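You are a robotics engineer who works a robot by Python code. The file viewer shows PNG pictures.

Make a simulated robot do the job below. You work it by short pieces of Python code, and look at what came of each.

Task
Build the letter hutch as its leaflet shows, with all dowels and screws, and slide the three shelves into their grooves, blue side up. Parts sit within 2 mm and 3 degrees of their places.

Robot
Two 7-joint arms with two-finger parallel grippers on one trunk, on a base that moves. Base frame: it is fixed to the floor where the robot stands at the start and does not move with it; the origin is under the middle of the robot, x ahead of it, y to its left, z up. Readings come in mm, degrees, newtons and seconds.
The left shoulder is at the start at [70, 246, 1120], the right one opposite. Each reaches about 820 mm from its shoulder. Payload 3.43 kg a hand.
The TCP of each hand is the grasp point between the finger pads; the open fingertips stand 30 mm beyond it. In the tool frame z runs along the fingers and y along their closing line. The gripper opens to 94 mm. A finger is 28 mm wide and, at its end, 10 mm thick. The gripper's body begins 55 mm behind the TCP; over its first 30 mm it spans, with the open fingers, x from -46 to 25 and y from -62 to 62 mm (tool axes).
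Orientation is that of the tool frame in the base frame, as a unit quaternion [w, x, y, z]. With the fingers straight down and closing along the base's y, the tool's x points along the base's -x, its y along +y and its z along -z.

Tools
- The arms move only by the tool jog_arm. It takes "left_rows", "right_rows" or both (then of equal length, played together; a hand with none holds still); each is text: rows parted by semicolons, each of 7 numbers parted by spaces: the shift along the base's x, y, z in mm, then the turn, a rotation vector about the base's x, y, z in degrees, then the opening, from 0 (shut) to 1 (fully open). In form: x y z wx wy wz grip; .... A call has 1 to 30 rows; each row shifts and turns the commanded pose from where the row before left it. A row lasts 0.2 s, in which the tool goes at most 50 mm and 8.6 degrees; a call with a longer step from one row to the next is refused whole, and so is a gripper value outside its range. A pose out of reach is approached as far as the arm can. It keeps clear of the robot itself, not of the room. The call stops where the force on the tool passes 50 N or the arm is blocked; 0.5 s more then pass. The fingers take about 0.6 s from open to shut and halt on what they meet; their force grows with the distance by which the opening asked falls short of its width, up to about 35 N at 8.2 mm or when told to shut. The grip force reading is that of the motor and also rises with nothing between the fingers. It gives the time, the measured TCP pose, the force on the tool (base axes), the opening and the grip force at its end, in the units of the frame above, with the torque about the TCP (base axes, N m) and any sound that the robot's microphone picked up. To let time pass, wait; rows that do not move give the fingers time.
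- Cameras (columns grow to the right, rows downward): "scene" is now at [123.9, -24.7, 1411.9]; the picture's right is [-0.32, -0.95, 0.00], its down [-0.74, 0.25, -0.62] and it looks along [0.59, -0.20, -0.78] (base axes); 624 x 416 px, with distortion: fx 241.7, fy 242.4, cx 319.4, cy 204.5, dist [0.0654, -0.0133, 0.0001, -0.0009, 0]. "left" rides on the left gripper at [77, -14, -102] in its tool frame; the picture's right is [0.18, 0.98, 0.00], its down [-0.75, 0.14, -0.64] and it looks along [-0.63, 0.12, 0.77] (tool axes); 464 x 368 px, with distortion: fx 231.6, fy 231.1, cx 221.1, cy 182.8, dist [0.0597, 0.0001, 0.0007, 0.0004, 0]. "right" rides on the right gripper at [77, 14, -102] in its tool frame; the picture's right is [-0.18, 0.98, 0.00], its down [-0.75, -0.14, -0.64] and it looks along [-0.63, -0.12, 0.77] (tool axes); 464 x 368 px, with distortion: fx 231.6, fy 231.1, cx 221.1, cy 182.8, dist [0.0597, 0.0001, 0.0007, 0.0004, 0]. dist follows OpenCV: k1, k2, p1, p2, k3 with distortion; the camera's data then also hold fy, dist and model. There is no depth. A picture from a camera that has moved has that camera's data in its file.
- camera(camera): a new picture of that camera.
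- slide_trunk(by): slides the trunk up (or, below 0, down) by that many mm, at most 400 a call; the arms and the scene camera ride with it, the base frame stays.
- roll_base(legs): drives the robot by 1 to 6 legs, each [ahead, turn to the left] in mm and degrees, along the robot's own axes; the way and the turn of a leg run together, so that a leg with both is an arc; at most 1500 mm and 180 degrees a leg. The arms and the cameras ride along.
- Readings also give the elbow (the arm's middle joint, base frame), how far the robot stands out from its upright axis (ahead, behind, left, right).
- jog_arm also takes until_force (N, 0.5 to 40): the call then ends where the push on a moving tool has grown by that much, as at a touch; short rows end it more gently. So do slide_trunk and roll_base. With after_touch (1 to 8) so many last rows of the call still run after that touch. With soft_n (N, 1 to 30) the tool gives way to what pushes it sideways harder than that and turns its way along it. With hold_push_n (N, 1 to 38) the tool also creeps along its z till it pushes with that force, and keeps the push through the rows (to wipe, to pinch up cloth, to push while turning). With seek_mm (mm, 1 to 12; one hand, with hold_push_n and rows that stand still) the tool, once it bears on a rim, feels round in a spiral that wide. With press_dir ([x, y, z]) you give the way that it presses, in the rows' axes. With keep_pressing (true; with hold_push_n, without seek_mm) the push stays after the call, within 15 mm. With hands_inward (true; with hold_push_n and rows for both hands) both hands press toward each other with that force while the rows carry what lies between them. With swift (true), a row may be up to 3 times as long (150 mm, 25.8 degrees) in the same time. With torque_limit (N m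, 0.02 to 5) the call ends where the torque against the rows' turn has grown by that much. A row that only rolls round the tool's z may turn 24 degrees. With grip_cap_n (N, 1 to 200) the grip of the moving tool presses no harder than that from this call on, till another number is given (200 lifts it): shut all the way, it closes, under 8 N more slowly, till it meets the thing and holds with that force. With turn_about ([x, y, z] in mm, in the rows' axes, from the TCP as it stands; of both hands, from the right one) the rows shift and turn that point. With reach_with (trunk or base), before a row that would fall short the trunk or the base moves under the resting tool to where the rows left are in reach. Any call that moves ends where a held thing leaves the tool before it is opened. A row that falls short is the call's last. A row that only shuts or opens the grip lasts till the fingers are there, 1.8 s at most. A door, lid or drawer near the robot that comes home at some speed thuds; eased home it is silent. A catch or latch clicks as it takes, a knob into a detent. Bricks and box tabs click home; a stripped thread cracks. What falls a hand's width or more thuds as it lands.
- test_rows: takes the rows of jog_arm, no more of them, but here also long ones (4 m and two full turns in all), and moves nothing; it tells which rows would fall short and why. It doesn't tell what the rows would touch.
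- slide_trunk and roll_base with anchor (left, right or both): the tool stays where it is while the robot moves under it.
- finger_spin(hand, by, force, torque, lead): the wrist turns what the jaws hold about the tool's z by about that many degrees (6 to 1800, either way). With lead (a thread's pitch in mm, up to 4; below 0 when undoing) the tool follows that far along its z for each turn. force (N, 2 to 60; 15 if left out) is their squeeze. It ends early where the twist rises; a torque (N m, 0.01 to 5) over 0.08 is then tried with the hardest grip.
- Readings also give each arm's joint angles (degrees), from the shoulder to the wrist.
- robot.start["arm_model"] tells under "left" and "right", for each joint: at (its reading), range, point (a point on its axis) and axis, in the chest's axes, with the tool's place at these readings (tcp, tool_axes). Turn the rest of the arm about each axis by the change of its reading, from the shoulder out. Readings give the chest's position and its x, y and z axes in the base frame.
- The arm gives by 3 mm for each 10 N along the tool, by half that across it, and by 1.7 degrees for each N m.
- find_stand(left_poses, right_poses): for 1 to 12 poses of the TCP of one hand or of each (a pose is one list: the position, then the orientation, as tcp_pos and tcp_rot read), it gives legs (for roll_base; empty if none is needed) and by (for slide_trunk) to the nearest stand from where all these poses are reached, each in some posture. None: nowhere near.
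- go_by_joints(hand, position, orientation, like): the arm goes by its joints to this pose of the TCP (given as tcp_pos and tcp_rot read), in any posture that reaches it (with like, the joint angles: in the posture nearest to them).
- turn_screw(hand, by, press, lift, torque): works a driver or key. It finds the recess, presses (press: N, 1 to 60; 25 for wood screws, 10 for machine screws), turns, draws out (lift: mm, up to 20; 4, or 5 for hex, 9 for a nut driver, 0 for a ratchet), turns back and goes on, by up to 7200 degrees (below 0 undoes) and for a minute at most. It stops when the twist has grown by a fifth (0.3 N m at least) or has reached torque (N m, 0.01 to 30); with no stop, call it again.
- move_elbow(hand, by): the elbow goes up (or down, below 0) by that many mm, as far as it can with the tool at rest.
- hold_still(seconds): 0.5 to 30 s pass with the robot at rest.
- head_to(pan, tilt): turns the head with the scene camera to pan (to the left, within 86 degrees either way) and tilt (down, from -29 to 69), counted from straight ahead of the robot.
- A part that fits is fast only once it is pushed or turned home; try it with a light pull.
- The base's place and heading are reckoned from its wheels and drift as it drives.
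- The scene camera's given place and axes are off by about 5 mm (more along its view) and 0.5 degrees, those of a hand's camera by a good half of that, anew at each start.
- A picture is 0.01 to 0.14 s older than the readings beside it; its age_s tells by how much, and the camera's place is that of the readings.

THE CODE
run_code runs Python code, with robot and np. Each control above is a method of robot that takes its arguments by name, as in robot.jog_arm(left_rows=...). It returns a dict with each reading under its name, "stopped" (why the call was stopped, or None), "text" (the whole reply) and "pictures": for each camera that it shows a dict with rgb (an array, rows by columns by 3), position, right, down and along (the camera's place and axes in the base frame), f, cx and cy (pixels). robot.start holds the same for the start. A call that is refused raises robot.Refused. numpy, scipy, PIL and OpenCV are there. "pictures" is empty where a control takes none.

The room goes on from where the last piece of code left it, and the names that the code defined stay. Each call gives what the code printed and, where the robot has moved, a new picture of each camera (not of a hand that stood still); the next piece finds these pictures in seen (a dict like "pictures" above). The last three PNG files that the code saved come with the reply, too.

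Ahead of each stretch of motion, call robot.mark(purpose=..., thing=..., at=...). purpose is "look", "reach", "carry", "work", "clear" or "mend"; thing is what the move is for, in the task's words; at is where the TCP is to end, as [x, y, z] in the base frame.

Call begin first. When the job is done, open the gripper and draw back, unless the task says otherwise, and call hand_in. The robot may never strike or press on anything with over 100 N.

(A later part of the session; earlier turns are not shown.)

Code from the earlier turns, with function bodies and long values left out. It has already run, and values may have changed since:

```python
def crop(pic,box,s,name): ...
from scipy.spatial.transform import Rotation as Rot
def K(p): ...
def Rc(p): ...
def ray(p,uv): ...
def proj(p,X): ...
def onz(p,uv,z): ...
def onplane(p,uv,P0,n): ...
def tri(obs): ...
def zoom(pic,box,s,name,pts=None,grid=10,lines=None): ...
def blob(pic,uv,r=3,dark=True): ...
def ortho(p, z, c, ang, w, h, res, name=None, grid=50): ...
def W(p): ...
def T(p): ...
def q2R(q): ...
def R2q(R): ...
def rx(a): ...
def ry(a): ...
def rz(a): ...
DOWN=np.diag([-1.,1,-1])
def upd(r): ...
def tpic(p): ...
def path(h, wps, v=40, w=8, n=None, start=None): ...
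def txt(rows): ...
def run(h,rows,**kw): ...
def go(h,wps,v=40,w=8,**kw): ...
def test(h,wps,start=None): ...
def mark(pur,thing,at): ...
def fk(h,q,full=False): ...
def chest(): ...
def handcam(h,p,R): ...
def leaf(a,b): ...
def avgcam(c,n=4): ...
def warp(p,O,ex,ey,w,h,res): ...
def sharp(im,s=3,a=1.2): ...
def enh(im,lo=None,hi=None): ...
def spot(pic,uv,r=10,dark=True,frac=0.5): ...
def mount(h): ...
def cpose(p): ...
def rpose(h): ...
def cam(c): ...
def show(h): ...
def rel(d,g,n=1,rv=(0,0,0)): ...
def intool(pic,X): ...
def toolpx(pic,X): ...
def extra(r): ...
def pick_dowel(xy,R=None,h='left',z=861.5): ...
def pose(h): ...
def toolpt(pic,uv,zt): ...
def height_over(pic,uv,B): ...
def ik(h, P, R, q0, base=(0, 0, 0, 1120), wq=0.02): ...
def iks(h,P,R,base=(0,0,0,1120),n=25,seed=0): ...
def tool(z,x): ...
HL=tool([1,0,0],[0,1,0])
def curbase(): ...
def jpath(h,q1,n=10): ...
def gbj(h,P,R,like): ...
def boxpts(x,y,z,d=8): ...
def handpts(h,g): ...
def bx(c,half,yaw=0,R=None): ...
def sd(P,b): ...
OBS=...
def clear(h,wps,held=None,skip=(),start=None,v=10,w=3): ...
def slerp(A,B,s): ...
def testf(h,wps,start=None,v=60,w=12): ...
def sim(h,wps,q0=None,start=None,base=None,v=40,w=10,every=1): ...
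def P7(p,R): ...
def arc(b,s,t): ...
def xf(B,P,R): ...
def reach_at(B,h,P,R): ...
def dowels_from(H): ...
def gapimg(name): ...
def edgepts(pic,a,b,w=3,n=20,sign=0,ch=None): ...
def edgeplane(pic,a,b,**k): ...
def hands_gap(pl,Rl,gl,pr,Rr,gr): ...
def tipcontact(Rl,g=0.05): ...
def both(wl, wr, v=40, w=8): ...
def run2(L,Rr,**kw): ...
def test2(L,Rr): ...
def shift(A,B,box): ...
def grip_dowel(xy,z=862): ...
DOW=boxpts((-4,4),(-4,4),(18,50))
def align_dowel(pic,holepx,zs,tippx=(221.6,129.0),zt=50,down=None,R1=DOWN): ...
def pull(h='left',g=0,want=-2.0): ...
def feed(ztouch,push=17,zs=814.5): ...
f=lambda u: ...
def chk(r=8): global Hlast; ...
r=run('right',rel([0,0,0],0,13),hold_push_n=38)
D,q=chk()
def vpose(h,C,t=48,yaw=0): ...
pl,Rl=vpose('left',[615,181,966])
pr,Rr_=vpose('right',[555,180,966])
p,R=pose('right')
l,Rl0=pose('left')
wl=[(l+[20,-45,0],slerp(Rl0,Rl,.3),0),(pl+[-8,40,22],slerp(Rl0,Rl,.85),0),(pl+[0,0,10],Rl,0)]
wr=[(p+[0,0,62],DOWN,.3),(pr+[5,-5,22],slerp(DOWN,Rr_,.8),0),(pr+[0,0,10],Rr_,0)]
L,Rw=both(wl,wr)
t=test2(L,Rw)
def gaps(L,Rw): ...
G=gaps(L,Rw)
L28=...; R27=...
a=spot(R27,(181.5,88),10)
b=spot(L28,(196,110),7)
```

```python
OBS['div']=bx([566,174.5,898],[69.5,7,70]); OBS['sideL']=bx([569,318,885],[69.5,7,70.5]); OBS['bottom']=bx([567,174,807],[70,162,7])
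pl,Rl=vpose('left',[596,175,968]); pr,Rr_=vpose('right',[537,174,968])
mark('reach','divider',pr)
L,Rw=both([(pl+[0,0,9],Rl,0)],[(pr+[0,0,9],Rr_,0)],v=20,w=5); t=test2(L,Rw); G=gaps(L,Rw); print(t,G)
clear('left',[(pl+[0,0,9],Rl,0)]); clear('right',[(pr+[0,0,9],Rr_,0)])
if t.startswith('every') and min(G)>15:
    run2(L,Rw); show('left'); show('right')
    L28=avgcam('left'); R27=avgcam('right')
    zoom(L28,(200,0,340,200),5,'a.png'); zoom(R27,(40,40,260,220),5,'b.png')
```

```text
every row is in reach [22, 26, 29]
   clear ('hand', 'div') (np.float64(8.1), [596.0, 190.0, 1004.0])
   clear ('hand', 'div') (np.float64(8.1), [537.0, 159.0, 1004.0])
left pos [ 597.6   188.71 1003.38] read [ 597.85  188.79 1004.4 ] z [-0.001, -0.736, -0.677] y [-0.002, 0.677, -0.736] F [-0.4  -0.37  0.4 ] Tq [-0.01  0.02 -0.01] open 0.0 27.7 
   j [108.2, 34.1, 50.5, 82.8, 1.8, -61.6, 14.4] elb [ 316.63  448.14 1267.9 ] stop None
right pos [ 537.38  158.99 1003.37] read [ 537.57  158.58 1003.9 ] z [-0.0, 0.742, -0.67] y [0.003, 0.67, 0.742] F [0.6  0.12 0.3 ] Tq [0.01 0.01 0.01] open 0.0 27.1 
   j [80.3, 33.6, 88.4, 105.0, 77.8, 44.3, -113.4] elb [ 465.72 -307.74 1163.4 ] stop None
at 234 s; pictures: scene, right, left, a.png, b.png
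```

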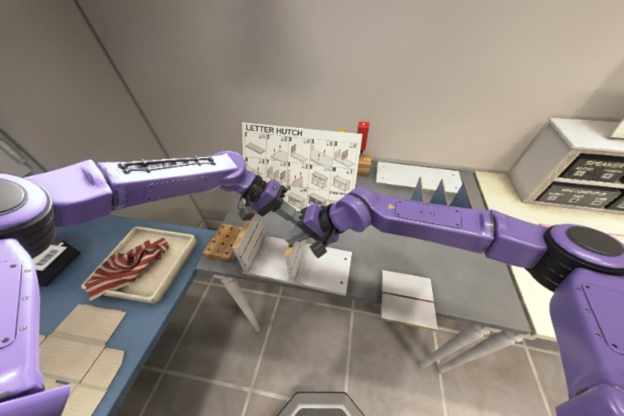

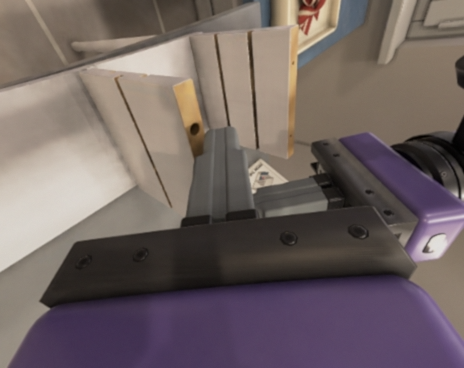

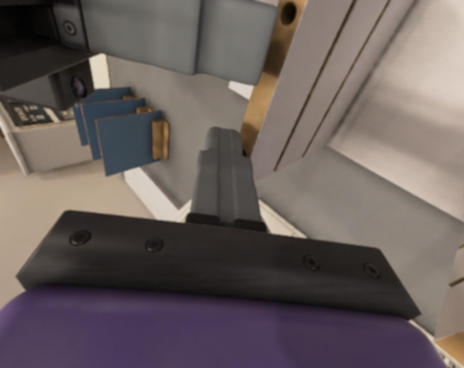

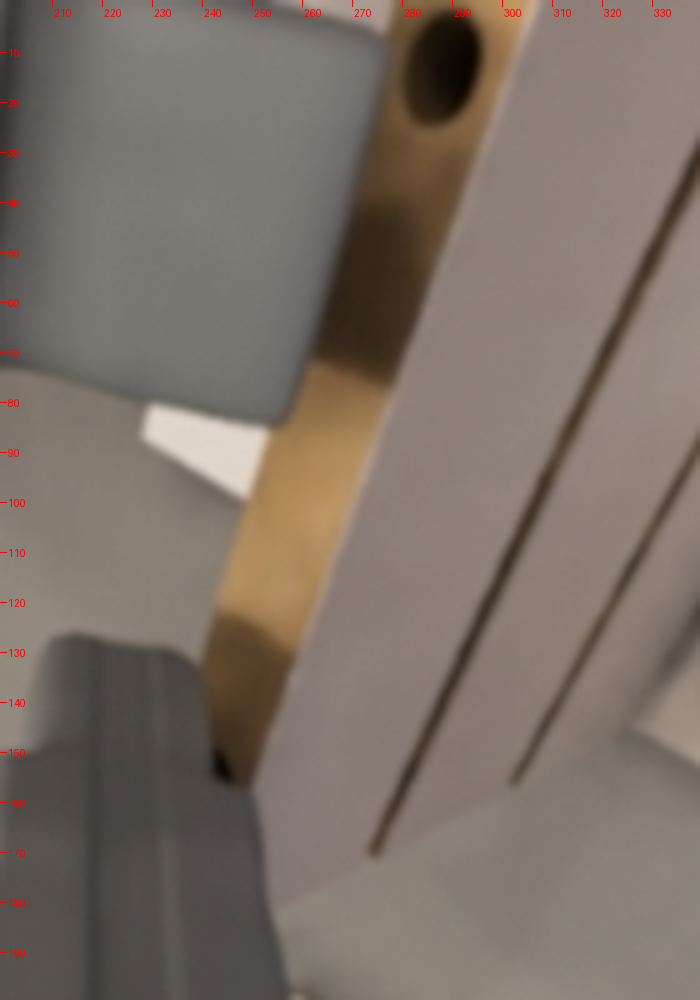

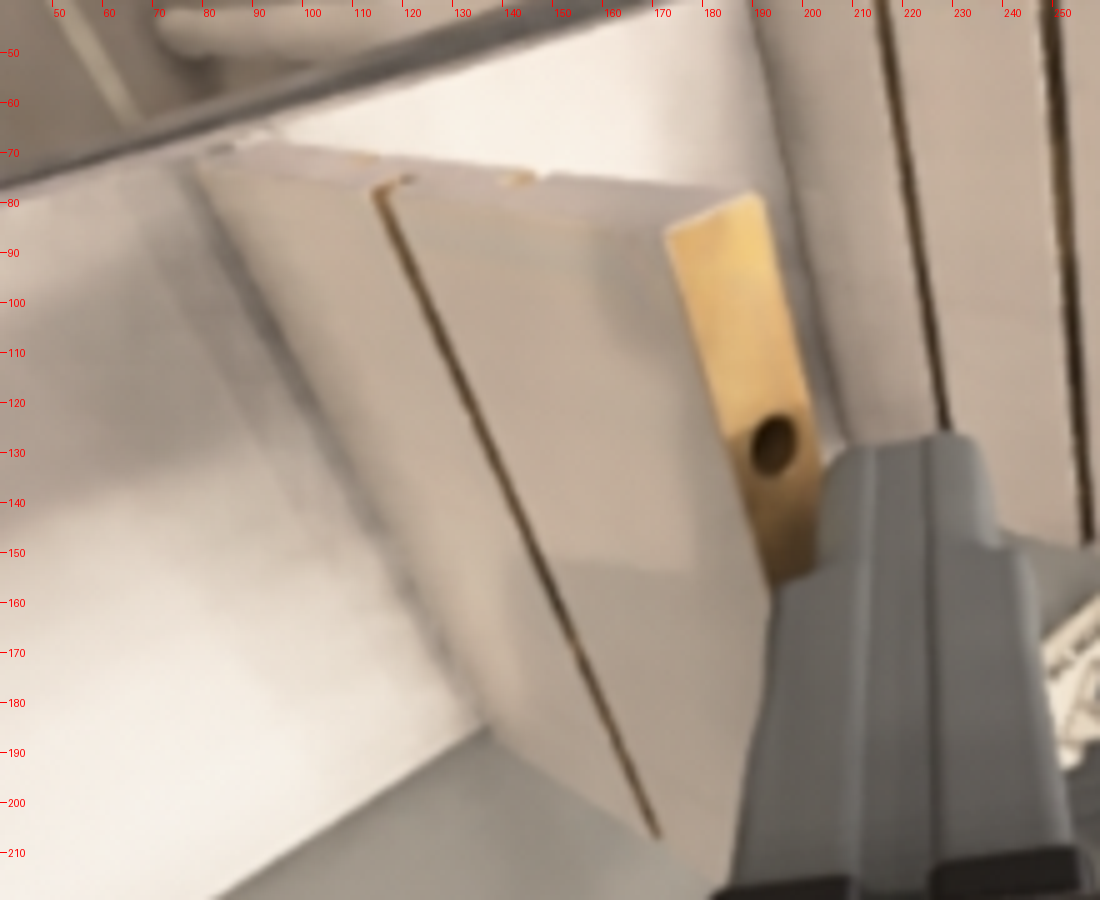

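```python
X,res=tri([(L28,spot(L28,(288,13),15)),(R27,spot(R27,(194.3,128.5),9))]); print(X,res)
def vpress(X,Lq,Rq,n=14):
    ds=[]
    for q,bias in ((Lq,0),(Rq,0.8)):
        p,R=q['tcp']; cc=np.array([0,7,26.]); cc[1]*=-np.sign(R[2,1]); c=p+R@cc; ds.append(np.array([0.5,X[1]-c[1]-bias,X[2]+2.5-(c[2]-4)])); print(c,ds[-1])
    run2(rel(ds[0],0,1),rel(ds[1],0,1))
    r=run2(rel([0,0,0],0,n),rel([0,0,0],0,n),hold_push_n=38,press_dir=[0,0,-1]); print(extra(r),T(r['left_force']),T(r['right_force']),pose('left')[0],pose('right')[0])
    return r
def vstep(d=2.5):
    r=run2(rel([0.3,0,-d],0,1)+rel([0,0,0],0,4),rel([0.3,0,-d],0,1)+rel([0,0,0],0,4)); a,b=T(r['left_mean force']),T(r['right_mean force']); print(extra(r),a,b,round(a[2]+b[2],1),pose('left')[0],pose('right')[0]); return a[2]+b[2],max(a[2],b[2])
mark('work','divider',[537,158,982])
r=vpress(X,L28,R27)
Q=[avgcam('right')]
tot=T(r['left_force'])[2]+T(r['right_force'])[2]
while tot<80:
    tot,mx=vstep(3.0 if tot<74 else 2.3); Q.append(avgcam('right'))
    if mx>45 or len(Q)>7: break
zoom(Q[-1],(40,20,320,220),5,'b.png')
```

```text
[525.64 175.98 966.64] [array([-0.62,  0.83]), array([-0.1 , -0.58])]
[597.3  174.25 979.59] [ 0.5   1.73 -6.46]
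[537.16 174.   980.21] [ 0.5   1.17 -7.07]
[] [ 2.16  3.29 37.4 ] [ 6.55  0.8  35.7 ] [596.93 191.63 984.23] [536.45 157.72 983.37]
[] [ 1.31  3.33 38.09] [ 5.88  1.17 39.49] 77.6 [597.41 190.57 982.68] [537.02 158.06 981.58]
[] [ 1.64  3.52 41.09] [ 6.38  0.87 42.56] 83.6 [597.3  190.96 982.1 ] [536.92 157.87 981.95]
at 240 s; pictures: scene, right, left, b.png
```

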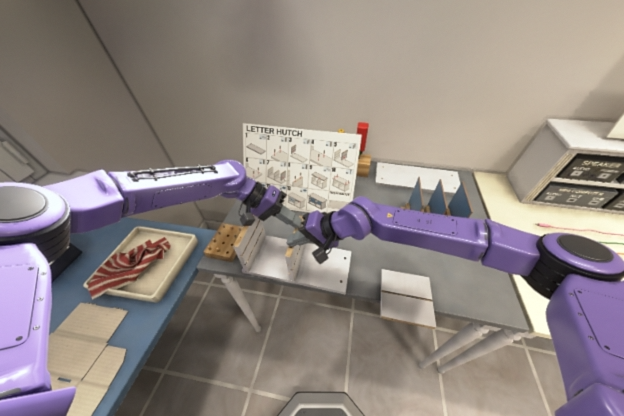

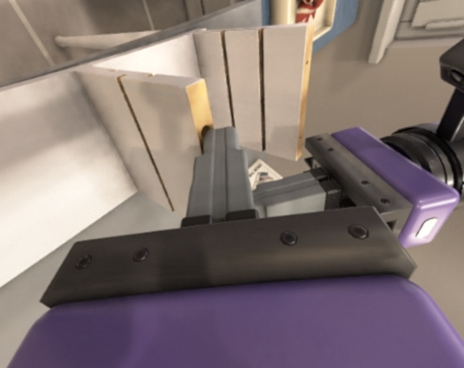

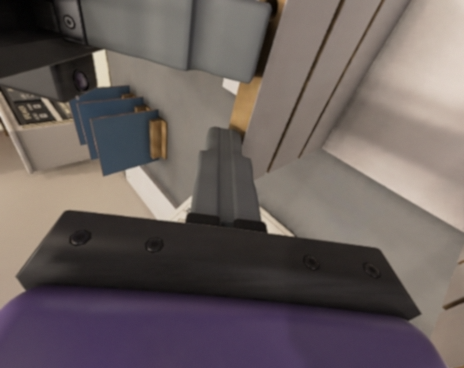

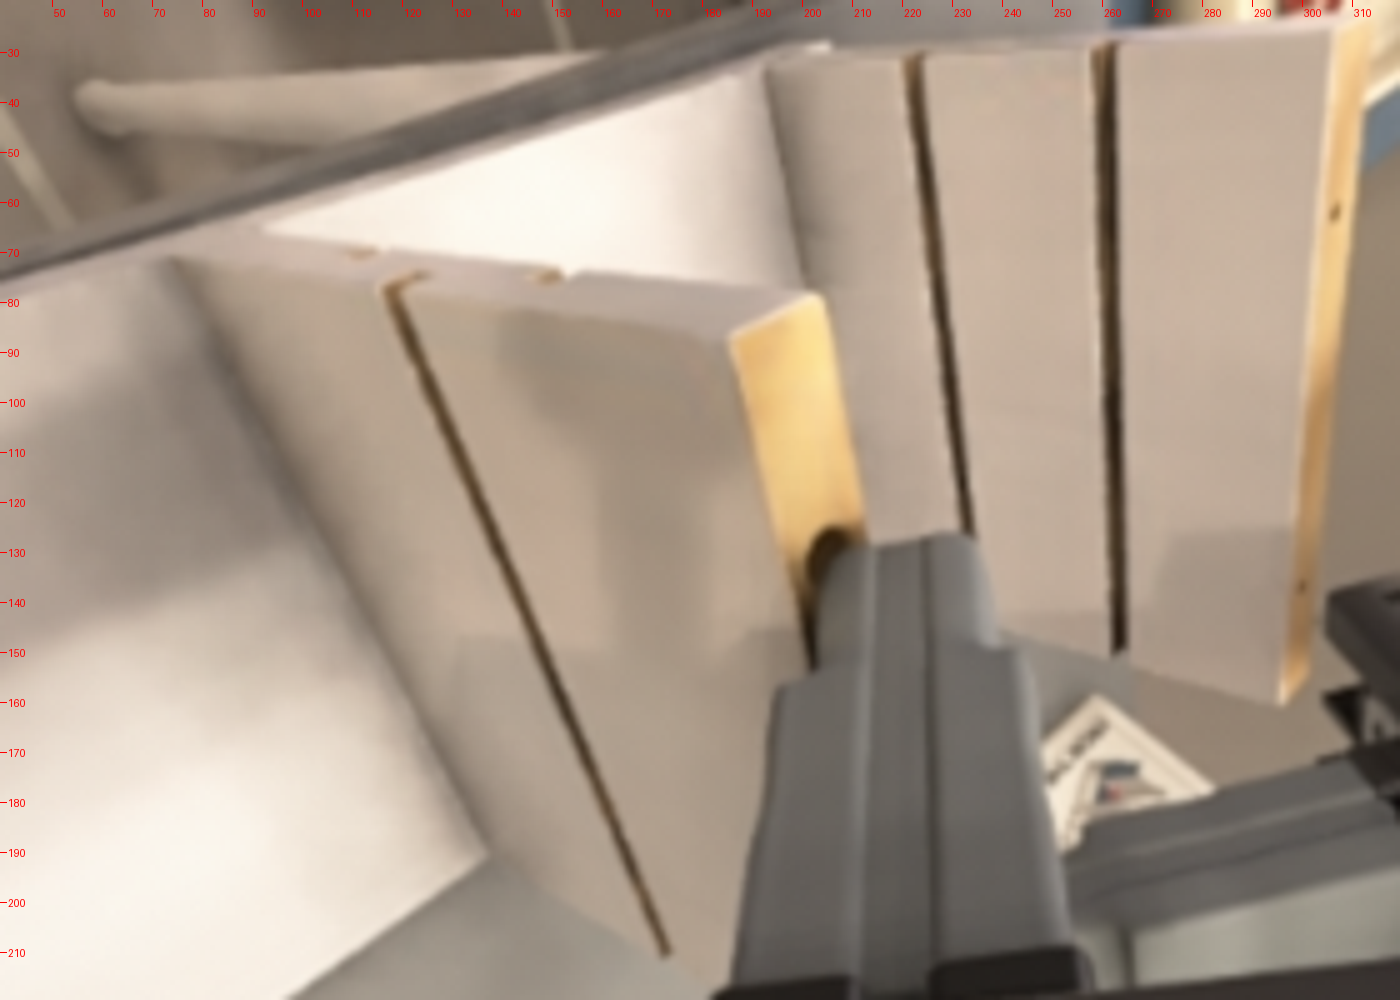

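```python
for nm,b in (('groove1',(112,70,128,86)),('side groove',(214,27,230,45)),('corner',(128,182,148,200))): print(nm,[shift(Q[i],Q[i+1],b)[0].tolist() for i in range(len(Q)-1)])
OBS['div']=bx([566,175.5,885],[69.5,7,70.5])
mark('reach','dowel',[545.4,427.7,862])
run2(rel([0,4,48],0,2),rel([0,-4,48],0,2))
l,Rl=pose('left'); p,R=pose('right'); print(l,p)
wl=[([570,330,1015],slerp(Rl,DOWN,.5),.22),([550,420,990],slerp(Rl,DOWN,.9),.22),([546,427.7,930],DOWN,.22),([545.6,427.7,886],DOWN,.22)]
wr=[([505,20,965],slerp(R,HL,.2),.5),([430,-90,880],slerp(R,HL,.55),.5),([398,-145,820],slerp(R,HL,.88),.5),([408,-160,808],HL,.5)]
clear('left',wl); clear('right',wr)
L,Rw=both(wl,wr,v=45); print(len(L),test2(L,Rw)); sim('right',wr,every=2);
```

```text
groove1 [[-0.39, -0.05], [-0.3, -0.13]]
side groove [[0.19, -0.24], [-0.27, -0.11]]
corner [[-0.08, 0.6], [-0.33, 0.16]]
[ 596.97  193.41 1009.  ] [ 538.02  153.23 1006.33]
   clear ('hand', 'div') (np.float64(22.8), [595.0, 203.0, 1009.0])
   clear ('hand', 'sideL') (np.float64(22.7), [574.0, 310.0, 1014.0])
   clear ('hand', 'block') (np.float64(11.0), [546.0, 428.0, 886.0])
   clear ('hand', 'div') (np.float64(20.1), [536.0, 144.0, 1004.0])
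   clear ('hand', 'p3') (np.float64(4.4), [415.0, -115.0, 853.0])
16 every row is in reach
0 [530. 120. 996.] [  79.   42.   87.  114.   69.   40. -104.] 0.0 [ 449. -350. 1160.]
2 [513.  53. 975.] [ 70.  58.  89. 128.  47.  35. -87.] 0.0 [ 399. -417. 1144.]
4 [486.  -8. 944.] [ 45.  71.  98. 138.   6.  31. -58.] 0.0 [ 329. -466. 1124.]
6 [449. -63. 901.] [ 19.  76. 102. 140. -58.  42. -15.] 0.0 [ 278. -486. 1118.]
8 [ 422. -104.  865.] [  7.  72.  98. 134. -92.  67.  -3.] 0.0 [ 258. -482. 1092.]
10 [ 406. -131.  835.] [  -1.   63.   99.  123. -109.   88.   -3.] 0.0 [ 238. -463. 1049.]
12 [ 403. -153.  814.] [  -6.   55.  102.  114. -118.  104.   -4.] 0.0 [ 218. -442. 1017.]
at 242 s; pictures: scene, right, left
```

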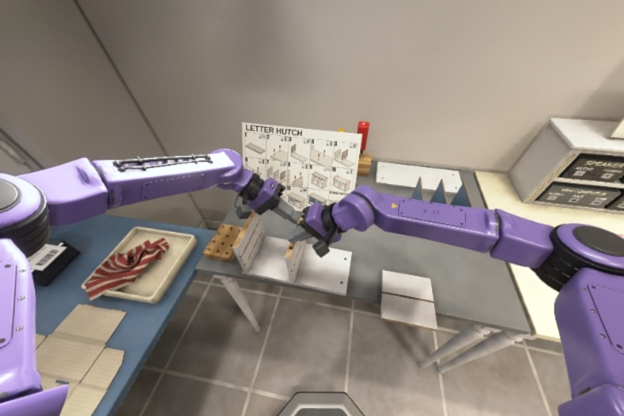

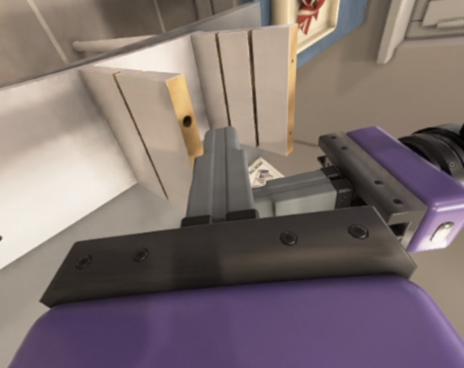

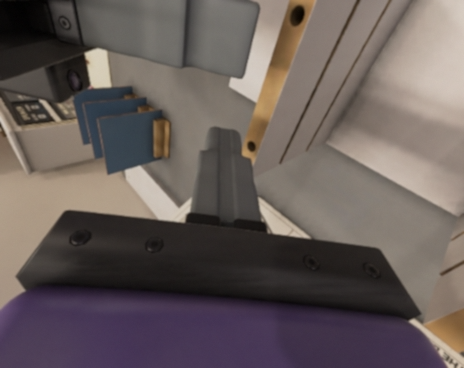

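```python
wr=[([505,20,965],slerp(R,HL,.2),0),([408,-90,890],slerp(R,HL,.55),.5),([385,-145,825],slerp(R,HL,.88),.5),([406,-160,808],HL,.5)]
wl[0]=([570,330,1018],slerp(Rl,DOWN,.5),0)
clear('right',wr); L,Rw=both(wl,wr,v=45); t=test2(L,Rw); print(t)
if t.startswith('every'):
    run2(L,Rw); show('left'); show('right')
    L29=avgcam('left'); R28=avgcam('right')
    zoom(L29,(170,70,310,210),7,'a.png',pts=proj(L29,[[545.4,427.7,844.5]])); zoom(R28,(140,0,320,220),4,'b.png',grid=20)
```

```text
clear ('hand', 'div') (np.float64(22.1), [536.0, 144.0, 1004.0])
   clear ('hand', 'p3') (np.float64(19.6), [406.0, -160.0, 808.0])
every row is in reach
left pos [545.98 428.36 884.78] read [546.44 427.09 885.4 ] z [-0.003, -0.003, -1.0] y [0.001, 1.0, -0.003] F [ 0.11 -0.28 -0.3 ] Tq [0.01 0.   0.  ] open 20.8 0.0 
   j [118.3, 33.8, 20.7, 86.7, -37.9, -52.6, 24.6] elb [ 298.73  453.48 1301.5 ] stop None
right pos [ 408.11 -159.95  808.81] read [ 407.5  -159.99  808.9 ] z [1.0, 0.0, -0.0] y [0.0, -0.005, 1.0] F [-0.73 -0.6  -0.6 ] Tq [0.02 0.03 0.  ] open 46.7 0.1 
   j [-5.1, 52.0, 102.1, 111.1, -120.3, 110.2, -4.5] elb [ 220.15 -432.32 1003.8 ] stop None
at 247 s; pictures: scene, right, left, a.png, b.png
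```

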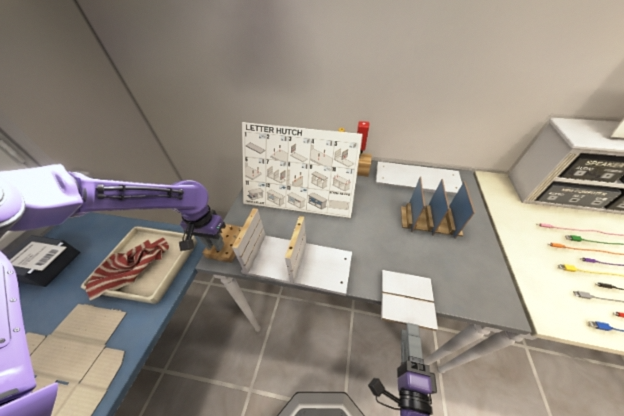

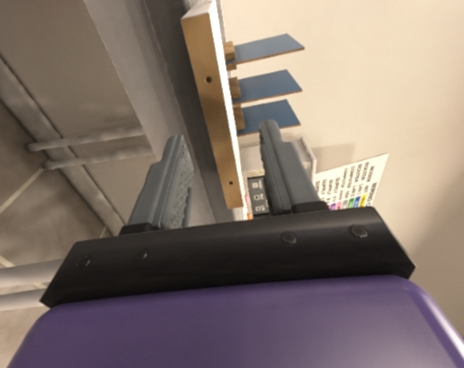

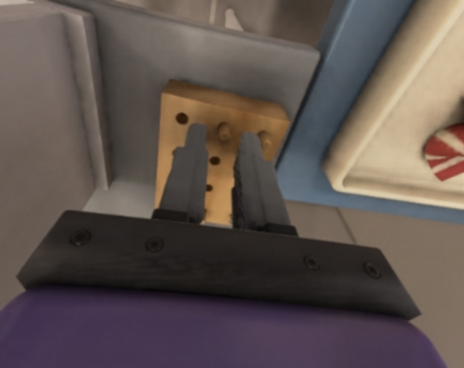

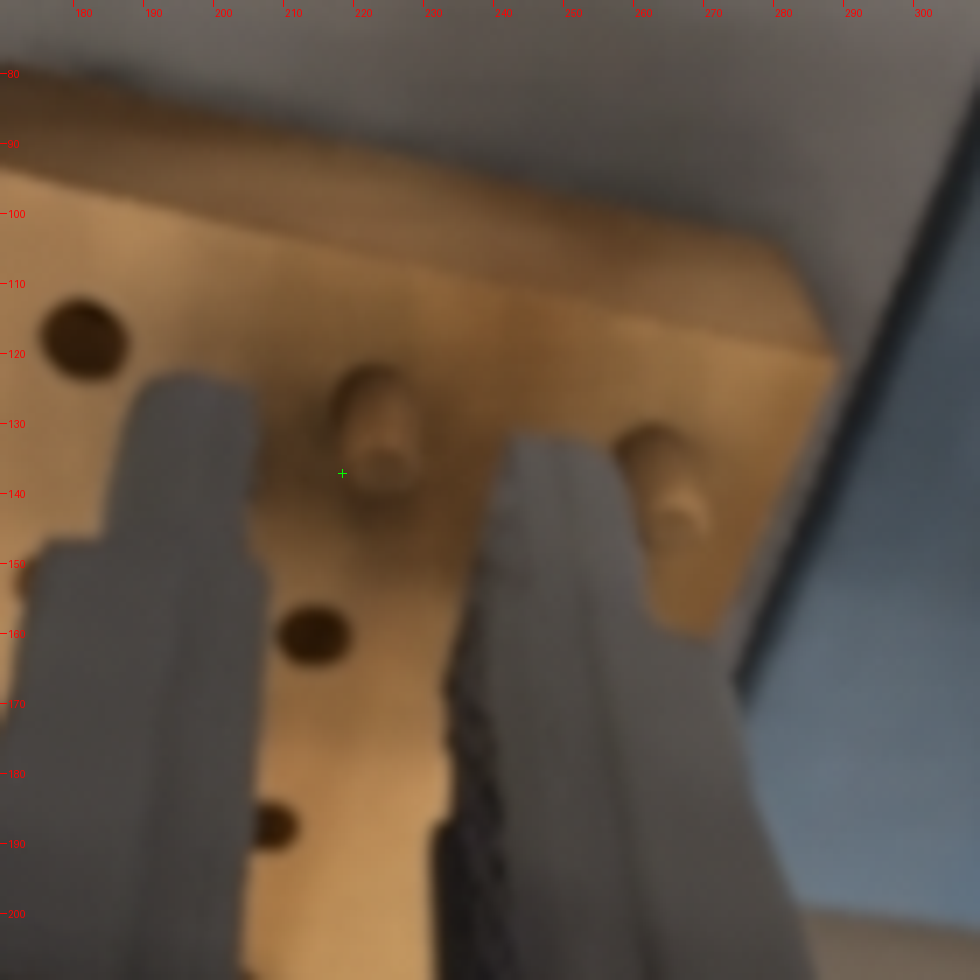

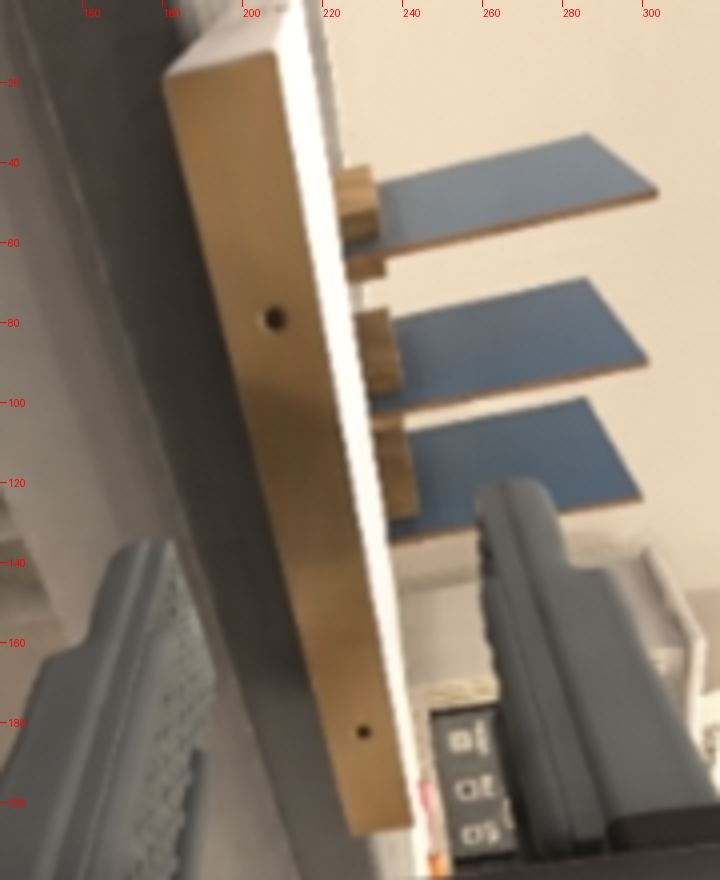

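```python
S7=avgcam('scene'); HR2=onz(S7,[spot(S7,a,4) for a in [(339,281),(344,259)]],814.5); print(HR2)
X=onz(L29,(223.7,136.8),844.5)+(pose('left')[0]-L29['tcp'][0])*[1,1,0]; print(X)
go('left',[([X[0]+.5,X[1],863.5],DOWN,.2,12)])
p,R=grip_dowel([X[0]+.5,X[1]]); zg=p[2]
tgt=np.array([526,32.5,0])
mark('carry','dowel',[tgt[0],tgt[1],853])
wp=[(p+[0,0,24],R,0,12),([545,422,975],DOWN,0,45),([542,390,1022],DOWN,0,45),([532,120,1022],DOWN,0,48),([528,55,950],DOWN,0,45),([tgt[0],tgt[1],882],DOWN,0,30)]
clear('left',wp,DOW,skip=('block',)); t=testf('left',wp); print(t)
if t.startswith('every'):
    go('left',wp); show('left')
    L30=avgcam('left'); zoom(L30,(180,85,270,165),10,'a.png')
```

```text
[[524.05  24.85 814.5 ]
 [603.57  22.46 814.5 ]]
[544.99 429.9  844.5 ]
corr [-2.61  0.41 -2.46]
gripped at [544.28 430.74 863.3 ] 6.5 [2.49 0.21 2.4 ]
   clear ('held', 'table') (np.float64(22.3), [544.0, 431.0, 871.0])
   clear ('held', 'sideL') (np.float64(16.5), [540.0, 322.0, 1022.0])
   clear ('hand', 'sideL') (np.float64(36.5), [540.0, 332.0, 1022.0])
   clear ('held', 'div') (np.float64(16.5), [534.0, 187.0, 1022.0])
   clear ('hand', 'div') (np.float64(36.5), [534.0, 187.0, 1022.0])
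   clear ('held', 'bottom') (np.float64(18.0), [526.0, 32.0, 882.0])
   clear ('hand', 'bottom') (np.float64(38.0), [526.0, 32.0, 882.0])
every row is in reach
left pos [525.3   34.44 878.89] read [525.48  34.94 879.9 ] z [0.001, -0.004, -1.0] y [0.003, 1.0, -0.004] F [-0.39  0.17  0.2 ] Tq [ 0.01 -0.01  0.  ] open 6.5 34.8 
   j [115.0, -14.6, 37.8, 84.9, -31.8, -48.8, 68.0] elb [ 369.72  219.15 1302.4 ] stop None
at 253 s; pictures: scene, left, a.png
```

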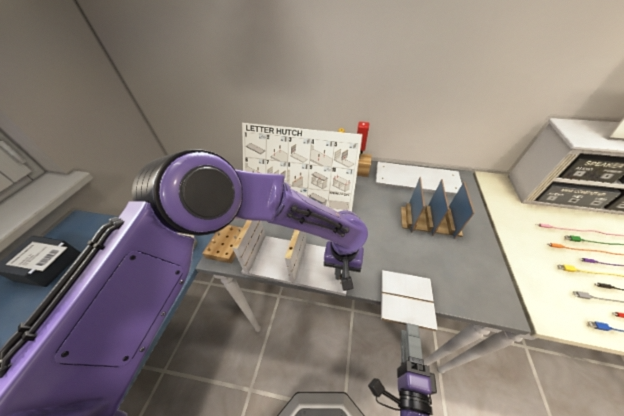

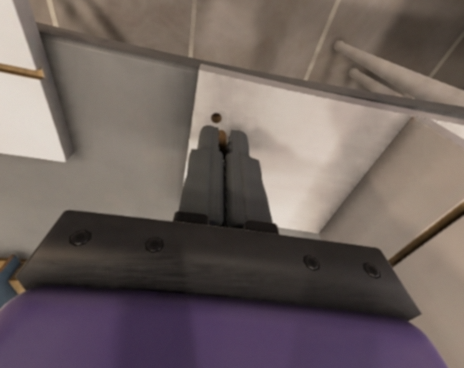

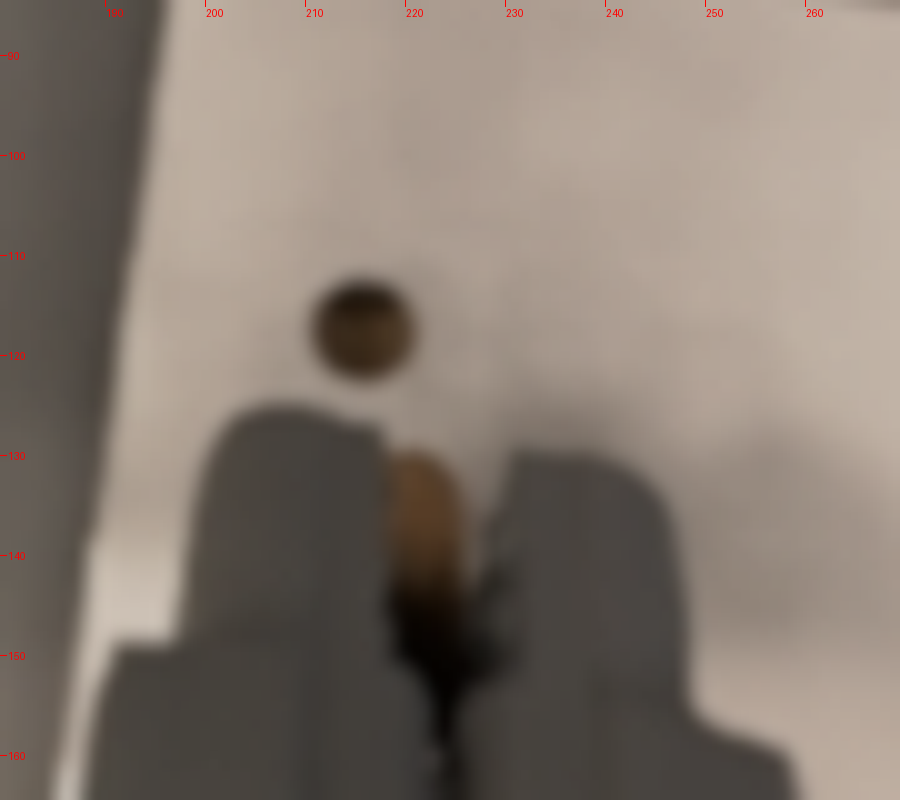

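```python
mark('work','dowel',[523,30,851])
TIP=(220.5,133.6); ZT=zg-813.9
align_dowel(L30,spot(L30,(215.8,117.4),7),814.5,tippx=TIP,zt=ZT); print(pose('left')[0])
q=avgcam('left',3); zoom(q,(200,110,245,150),16,'a.png',grid=5)
```

```text
hole [522.72  29.23 813.49] offset [ -4.66  -4.54 -14.99]
[520.97  29.02 868.25]
at 254 s; pictures: scene, left, a.png
```

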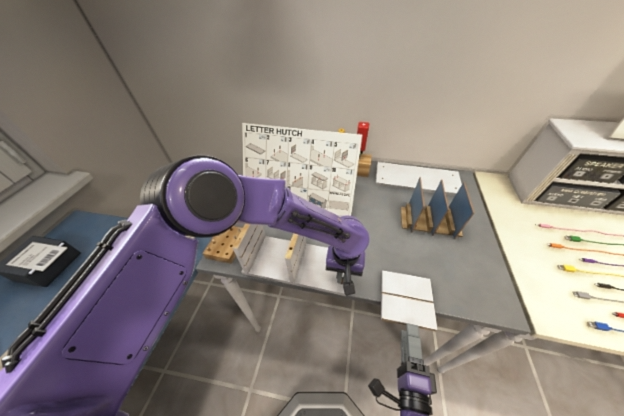

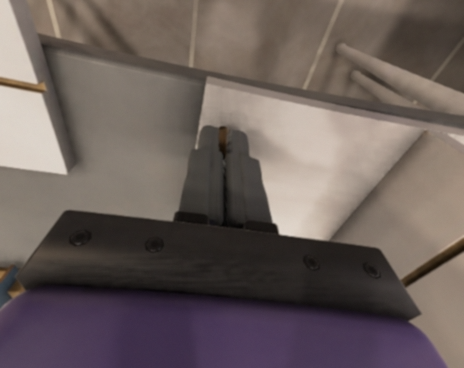

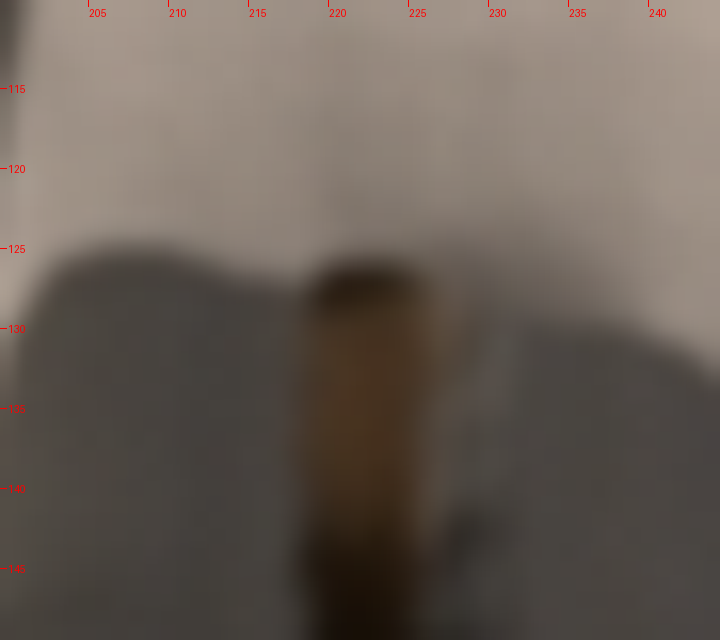

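```python
d=toolpt(q,(223.3,130.3),53.7)-toolpt(q,TIP,ZT); print(d)
run('left',rel([-d[0]*.8,d[1]*.85,-2.0],0,1))
feed(814.5+ZT)
q=cam('left'); zoom(q,(190,105,255,165),10,'a.png')
```

```text
[0.77 1.94 4.3 ]
STOP stopped in row 6 (left hand): the force on the tool changed by as much as was asked; the commanded pose now lies on the row's line, as far along as the tool got
stop at [521.44  29.63 858.24] depth 5.664597934229278
[] 2.0
left pos [521.59  29.89 855.09] read [521.64  29.6  855.7 ] z [0.003, -0.003, -1.0] y [0.0, 1.0, -0.003] F [-1.13  1.28 16.6 ] Tq [ 0.08  0.12 -0.01] open 6.5 35.6 
   j [110.4, -15.4, 37.4, 82.5, -36.0, -48.0, 70.3] elb [ 378.8   221.46 1281.2 ] stop None
depth 8.815474198961738
at 258 s; pictures: scene, left, a.png
```

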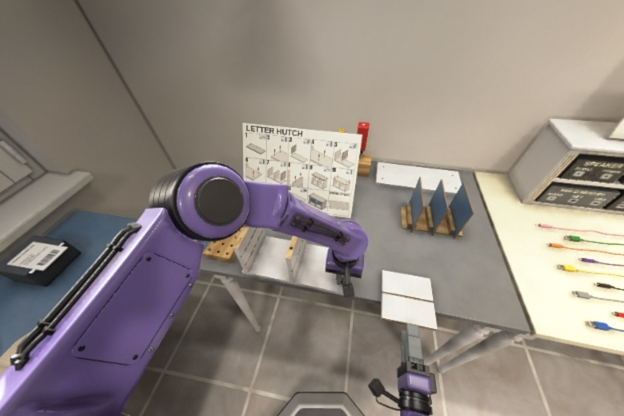

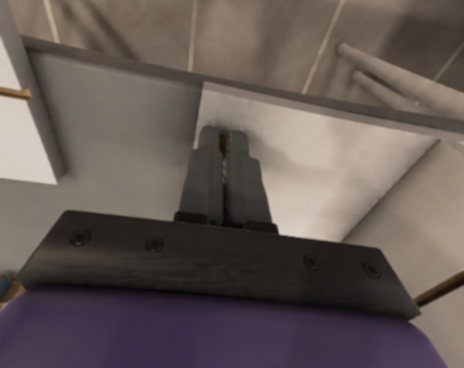

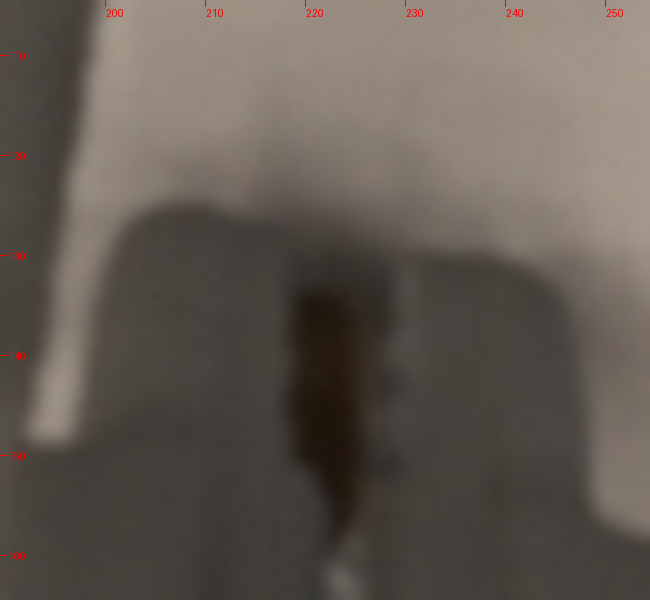

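```python
r=run('left',rel([0,0,0],0,8),hold_push_n=27); show('left'); print('depth',814.5+ZT-pose('left')[0][2])
q=cam('left'); zoom(q,(190,105,255,165),10,'a.png')
```

```text
left pos [521.63  29.1  847.28] read [521.09  29.93 847.4 ] z [0.005, -0.003, -1.0] y [0.0, 1.0, -0.003] F [-0.01  2.25 20.6 ] Tq [ 0.07  0.03 -0.01] open 6.5 34.6 
   j [109.5, -16.0, 36.7, 81.8, -36.4, -47.2, 70.2] elb [ 378.77  215.66 1275.2 ] stop None
depth 16.62970449872205
at 260 s; pictures: scene, left, a.png
```

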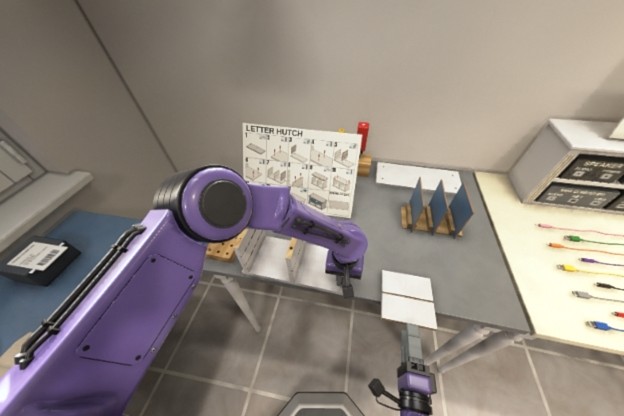

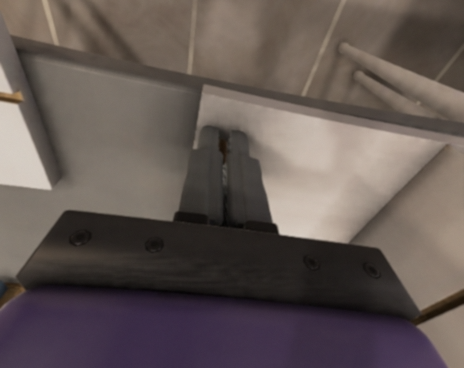

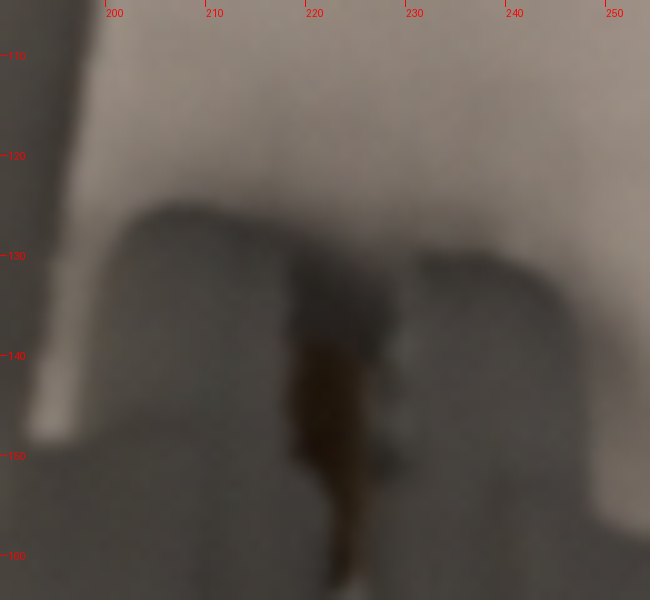

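```python
if pull():
    mark('reach','dowel',[545.5,459.5,862])
    p,R=pose('left')
    go('left',[(p+[0,0,-0.7],R,0.22),(p+[0,0,-0.7],R,0.22),(p+[0,0,32],DOWN,0.22,16),([505,62,925],DOWN,.22,45)])
    L31=avgcam('left'); zoom(L31,(120,50,260,210),6,'a.png')
    wp=[([515,105,1005],DOWN,.22),([535,385,1005],DOWN,.22),([544,452,945],DOWN,.22),([545.5,459.5,886],DOWN,.22,30)]
    clear('left',wp); go('left',wp,v=48); show('left')
    L32=avgcam('left'); zoom(L32,(170,70,310,210),7,'b.png',pts=proj(L32,[[545.5,459.5,844.5]]))
```

```text
pull 8.0 3.03 [522.9   29.2  847.31]
pull 3.1 -2.96 [521.47  29.5  848.72]
   clear ('hand', 'div') (np.float64(19.5), [518.0, 153.0, 1005.0])
   clear ('hand', 'sideL') (np.float64(19.5), [529.0, 298.0, 1005.0])
   clear ('hand', 'block') (np.float64(11.0), [546.0, 459.0, 886.0])
left pos [544.26 461.22 887.81] read [544.74 460.82 887.8 ] z [-0.004, 0.002, -1.0] y [0.002, 1.0, 0.002] F [-0.31  0.52 -0.2 ] Tq [ 0.01 -0.03  0.02] open 20.3 0.1 
   j [113.6, 42.7, 29.4, 83.4, -45.7, -60.1, 26.5] elb [ 277.38  485.66 1275.7 ] stop None
at 267 s; pictures: scene, left, a.png, b.png
```

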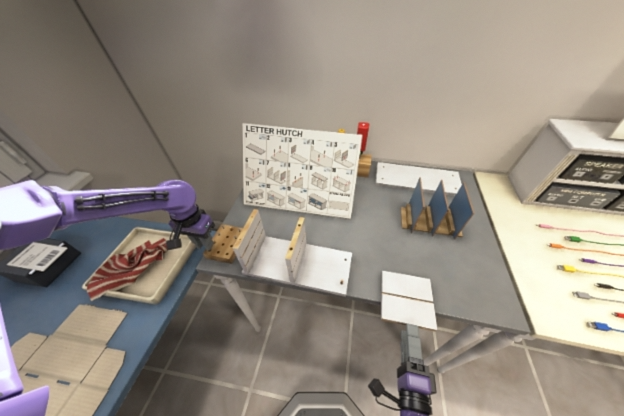

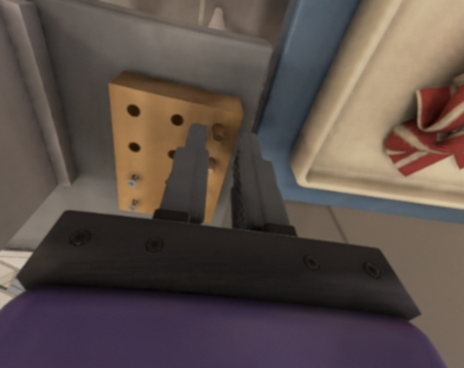

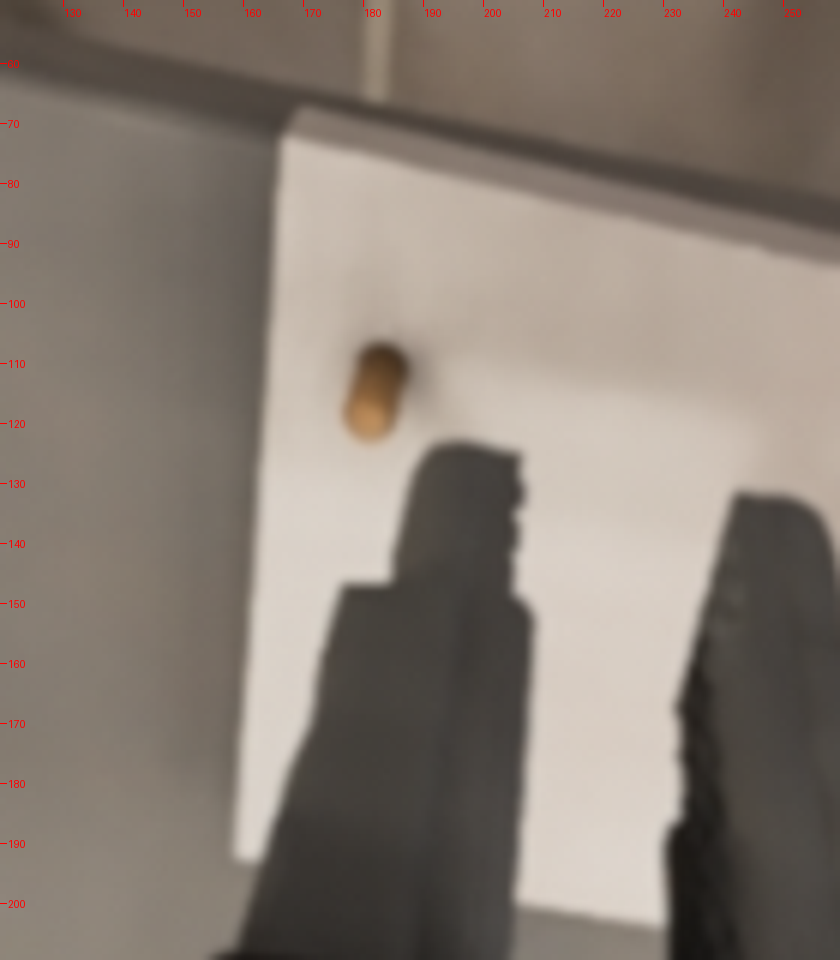

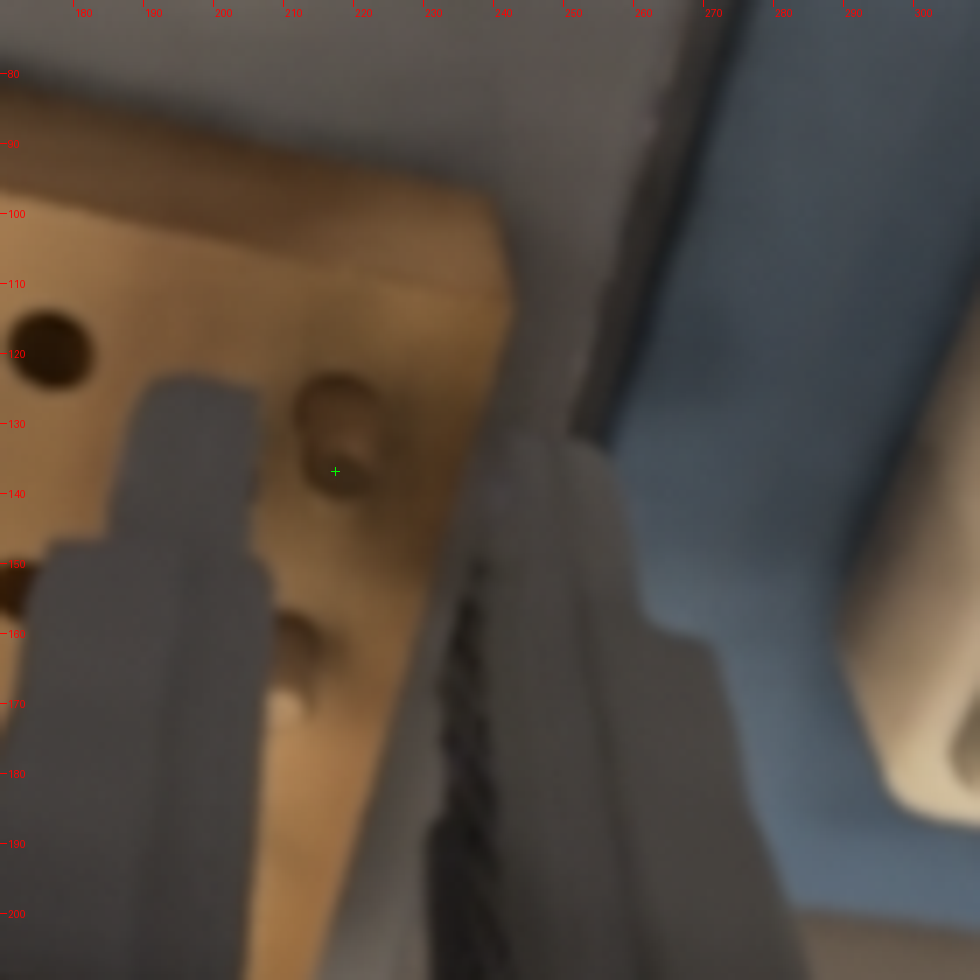

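```python
B=onz(L31,(183.3,110.7),814.5); print(B,height_over(L31,(180.6,119.3),B)); E=onz(L31,[(166.3,72.2),(158.4,192.6)],814.5); print(E)
X=onz(L32,(218,137.2),844.5)+(pose('left')[0]-L32['tcp'][0])*[1,1,0]; print(X)
go('left',[([X[0]+.5,X[1],863.5],DOWN,.2,12)])
p,R=grip_dowel([X[0]+.5,X[1]]); zg=p[2]
e=(E[1]-E[0])/np.linalg.norm(E[1]-E[0]); tgt=B+80*e+[0.5,0,0]; print(tgt)
mark('carry','dowel',[tgt[0],tgt[1],853])
wp=[(p+[0,0,24],R,0,12),([548,445,975],DOWN,0,45),([555,395,1022],DOWN,0,45),([590,120,1022],DOWN,0,48),([598,52,950],DOWN,0,45),([tgt[0],tgt[1],882],DOWN,0,30)]
clear('left',wp,DOW,skip=('block',)); t=testf('left',wp+[([tgt[0],tgt[1],838],DOWN,0)]); print(t)
if t.startswith('every'):
    go('left',wp); show('left')
    L33=avgcam('left'); zoom(L33,(190,100,250,160),14,'a.png',grid=5)
```

```text
[521.11  28.36 814.5 ] [521.09  28.25 833.17]
[[490.69  11.75 814.5 ]
 [631.08   7.27 814.5 ]]
[546.2  459.52 844.5 ]
corr [-0.44  1.16 -0.41]
gripped at [546.68 459.54 863.16] 6.4 [-0.32 -0.55 -0.1 ]
[601.57  25.81 814.5 ]
   clear ('held', 'table') (np.float64(22.1), [547.0, 460.0, 871.0])
   clear ('held', 'blue') (np.float64(27.7), [547.0, 460.0, 871.0])
   clear ('held', 'sideL') (np.float64(16.5), [565.0, 316.0, 1022.0])
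   clear ('hand', 'sideL') (np.float64(36.5), [566.0, 307.0, 1022.0])
   clear ('held', 'div') (np.float64(16.5), [584.0, 169.0, 1022.0])
   clear ('hand', 'div') (np.float64(36.5), [585.0, 159.0, 1022.0])
   clear ('held', 'bottom') (np.float64(18.0), [602.0, 26.0, 882.0])
   clear ('hand', 'bottom') (np.float64(38.0), [602.0, 26.0, 882.0])
every row is in reach
left pos [601.38  22.96 881.03] read [601.56  22.58 881.9 ] z [0.004, 0.004, -1.0] y [0.002, 1.0, 0.004] F [ 0.12 -0.6  -0.6 ] Tq [-0.    0.01  0.01] open 6.4 35.0 
   j [102.6, -16.7, 40.4, 59.5, -28.3, -64.8, 63.0] elb [ 381.98  211.22 1244.6 ] stop None
at 273 s; pictures: scene, left, a.png
```

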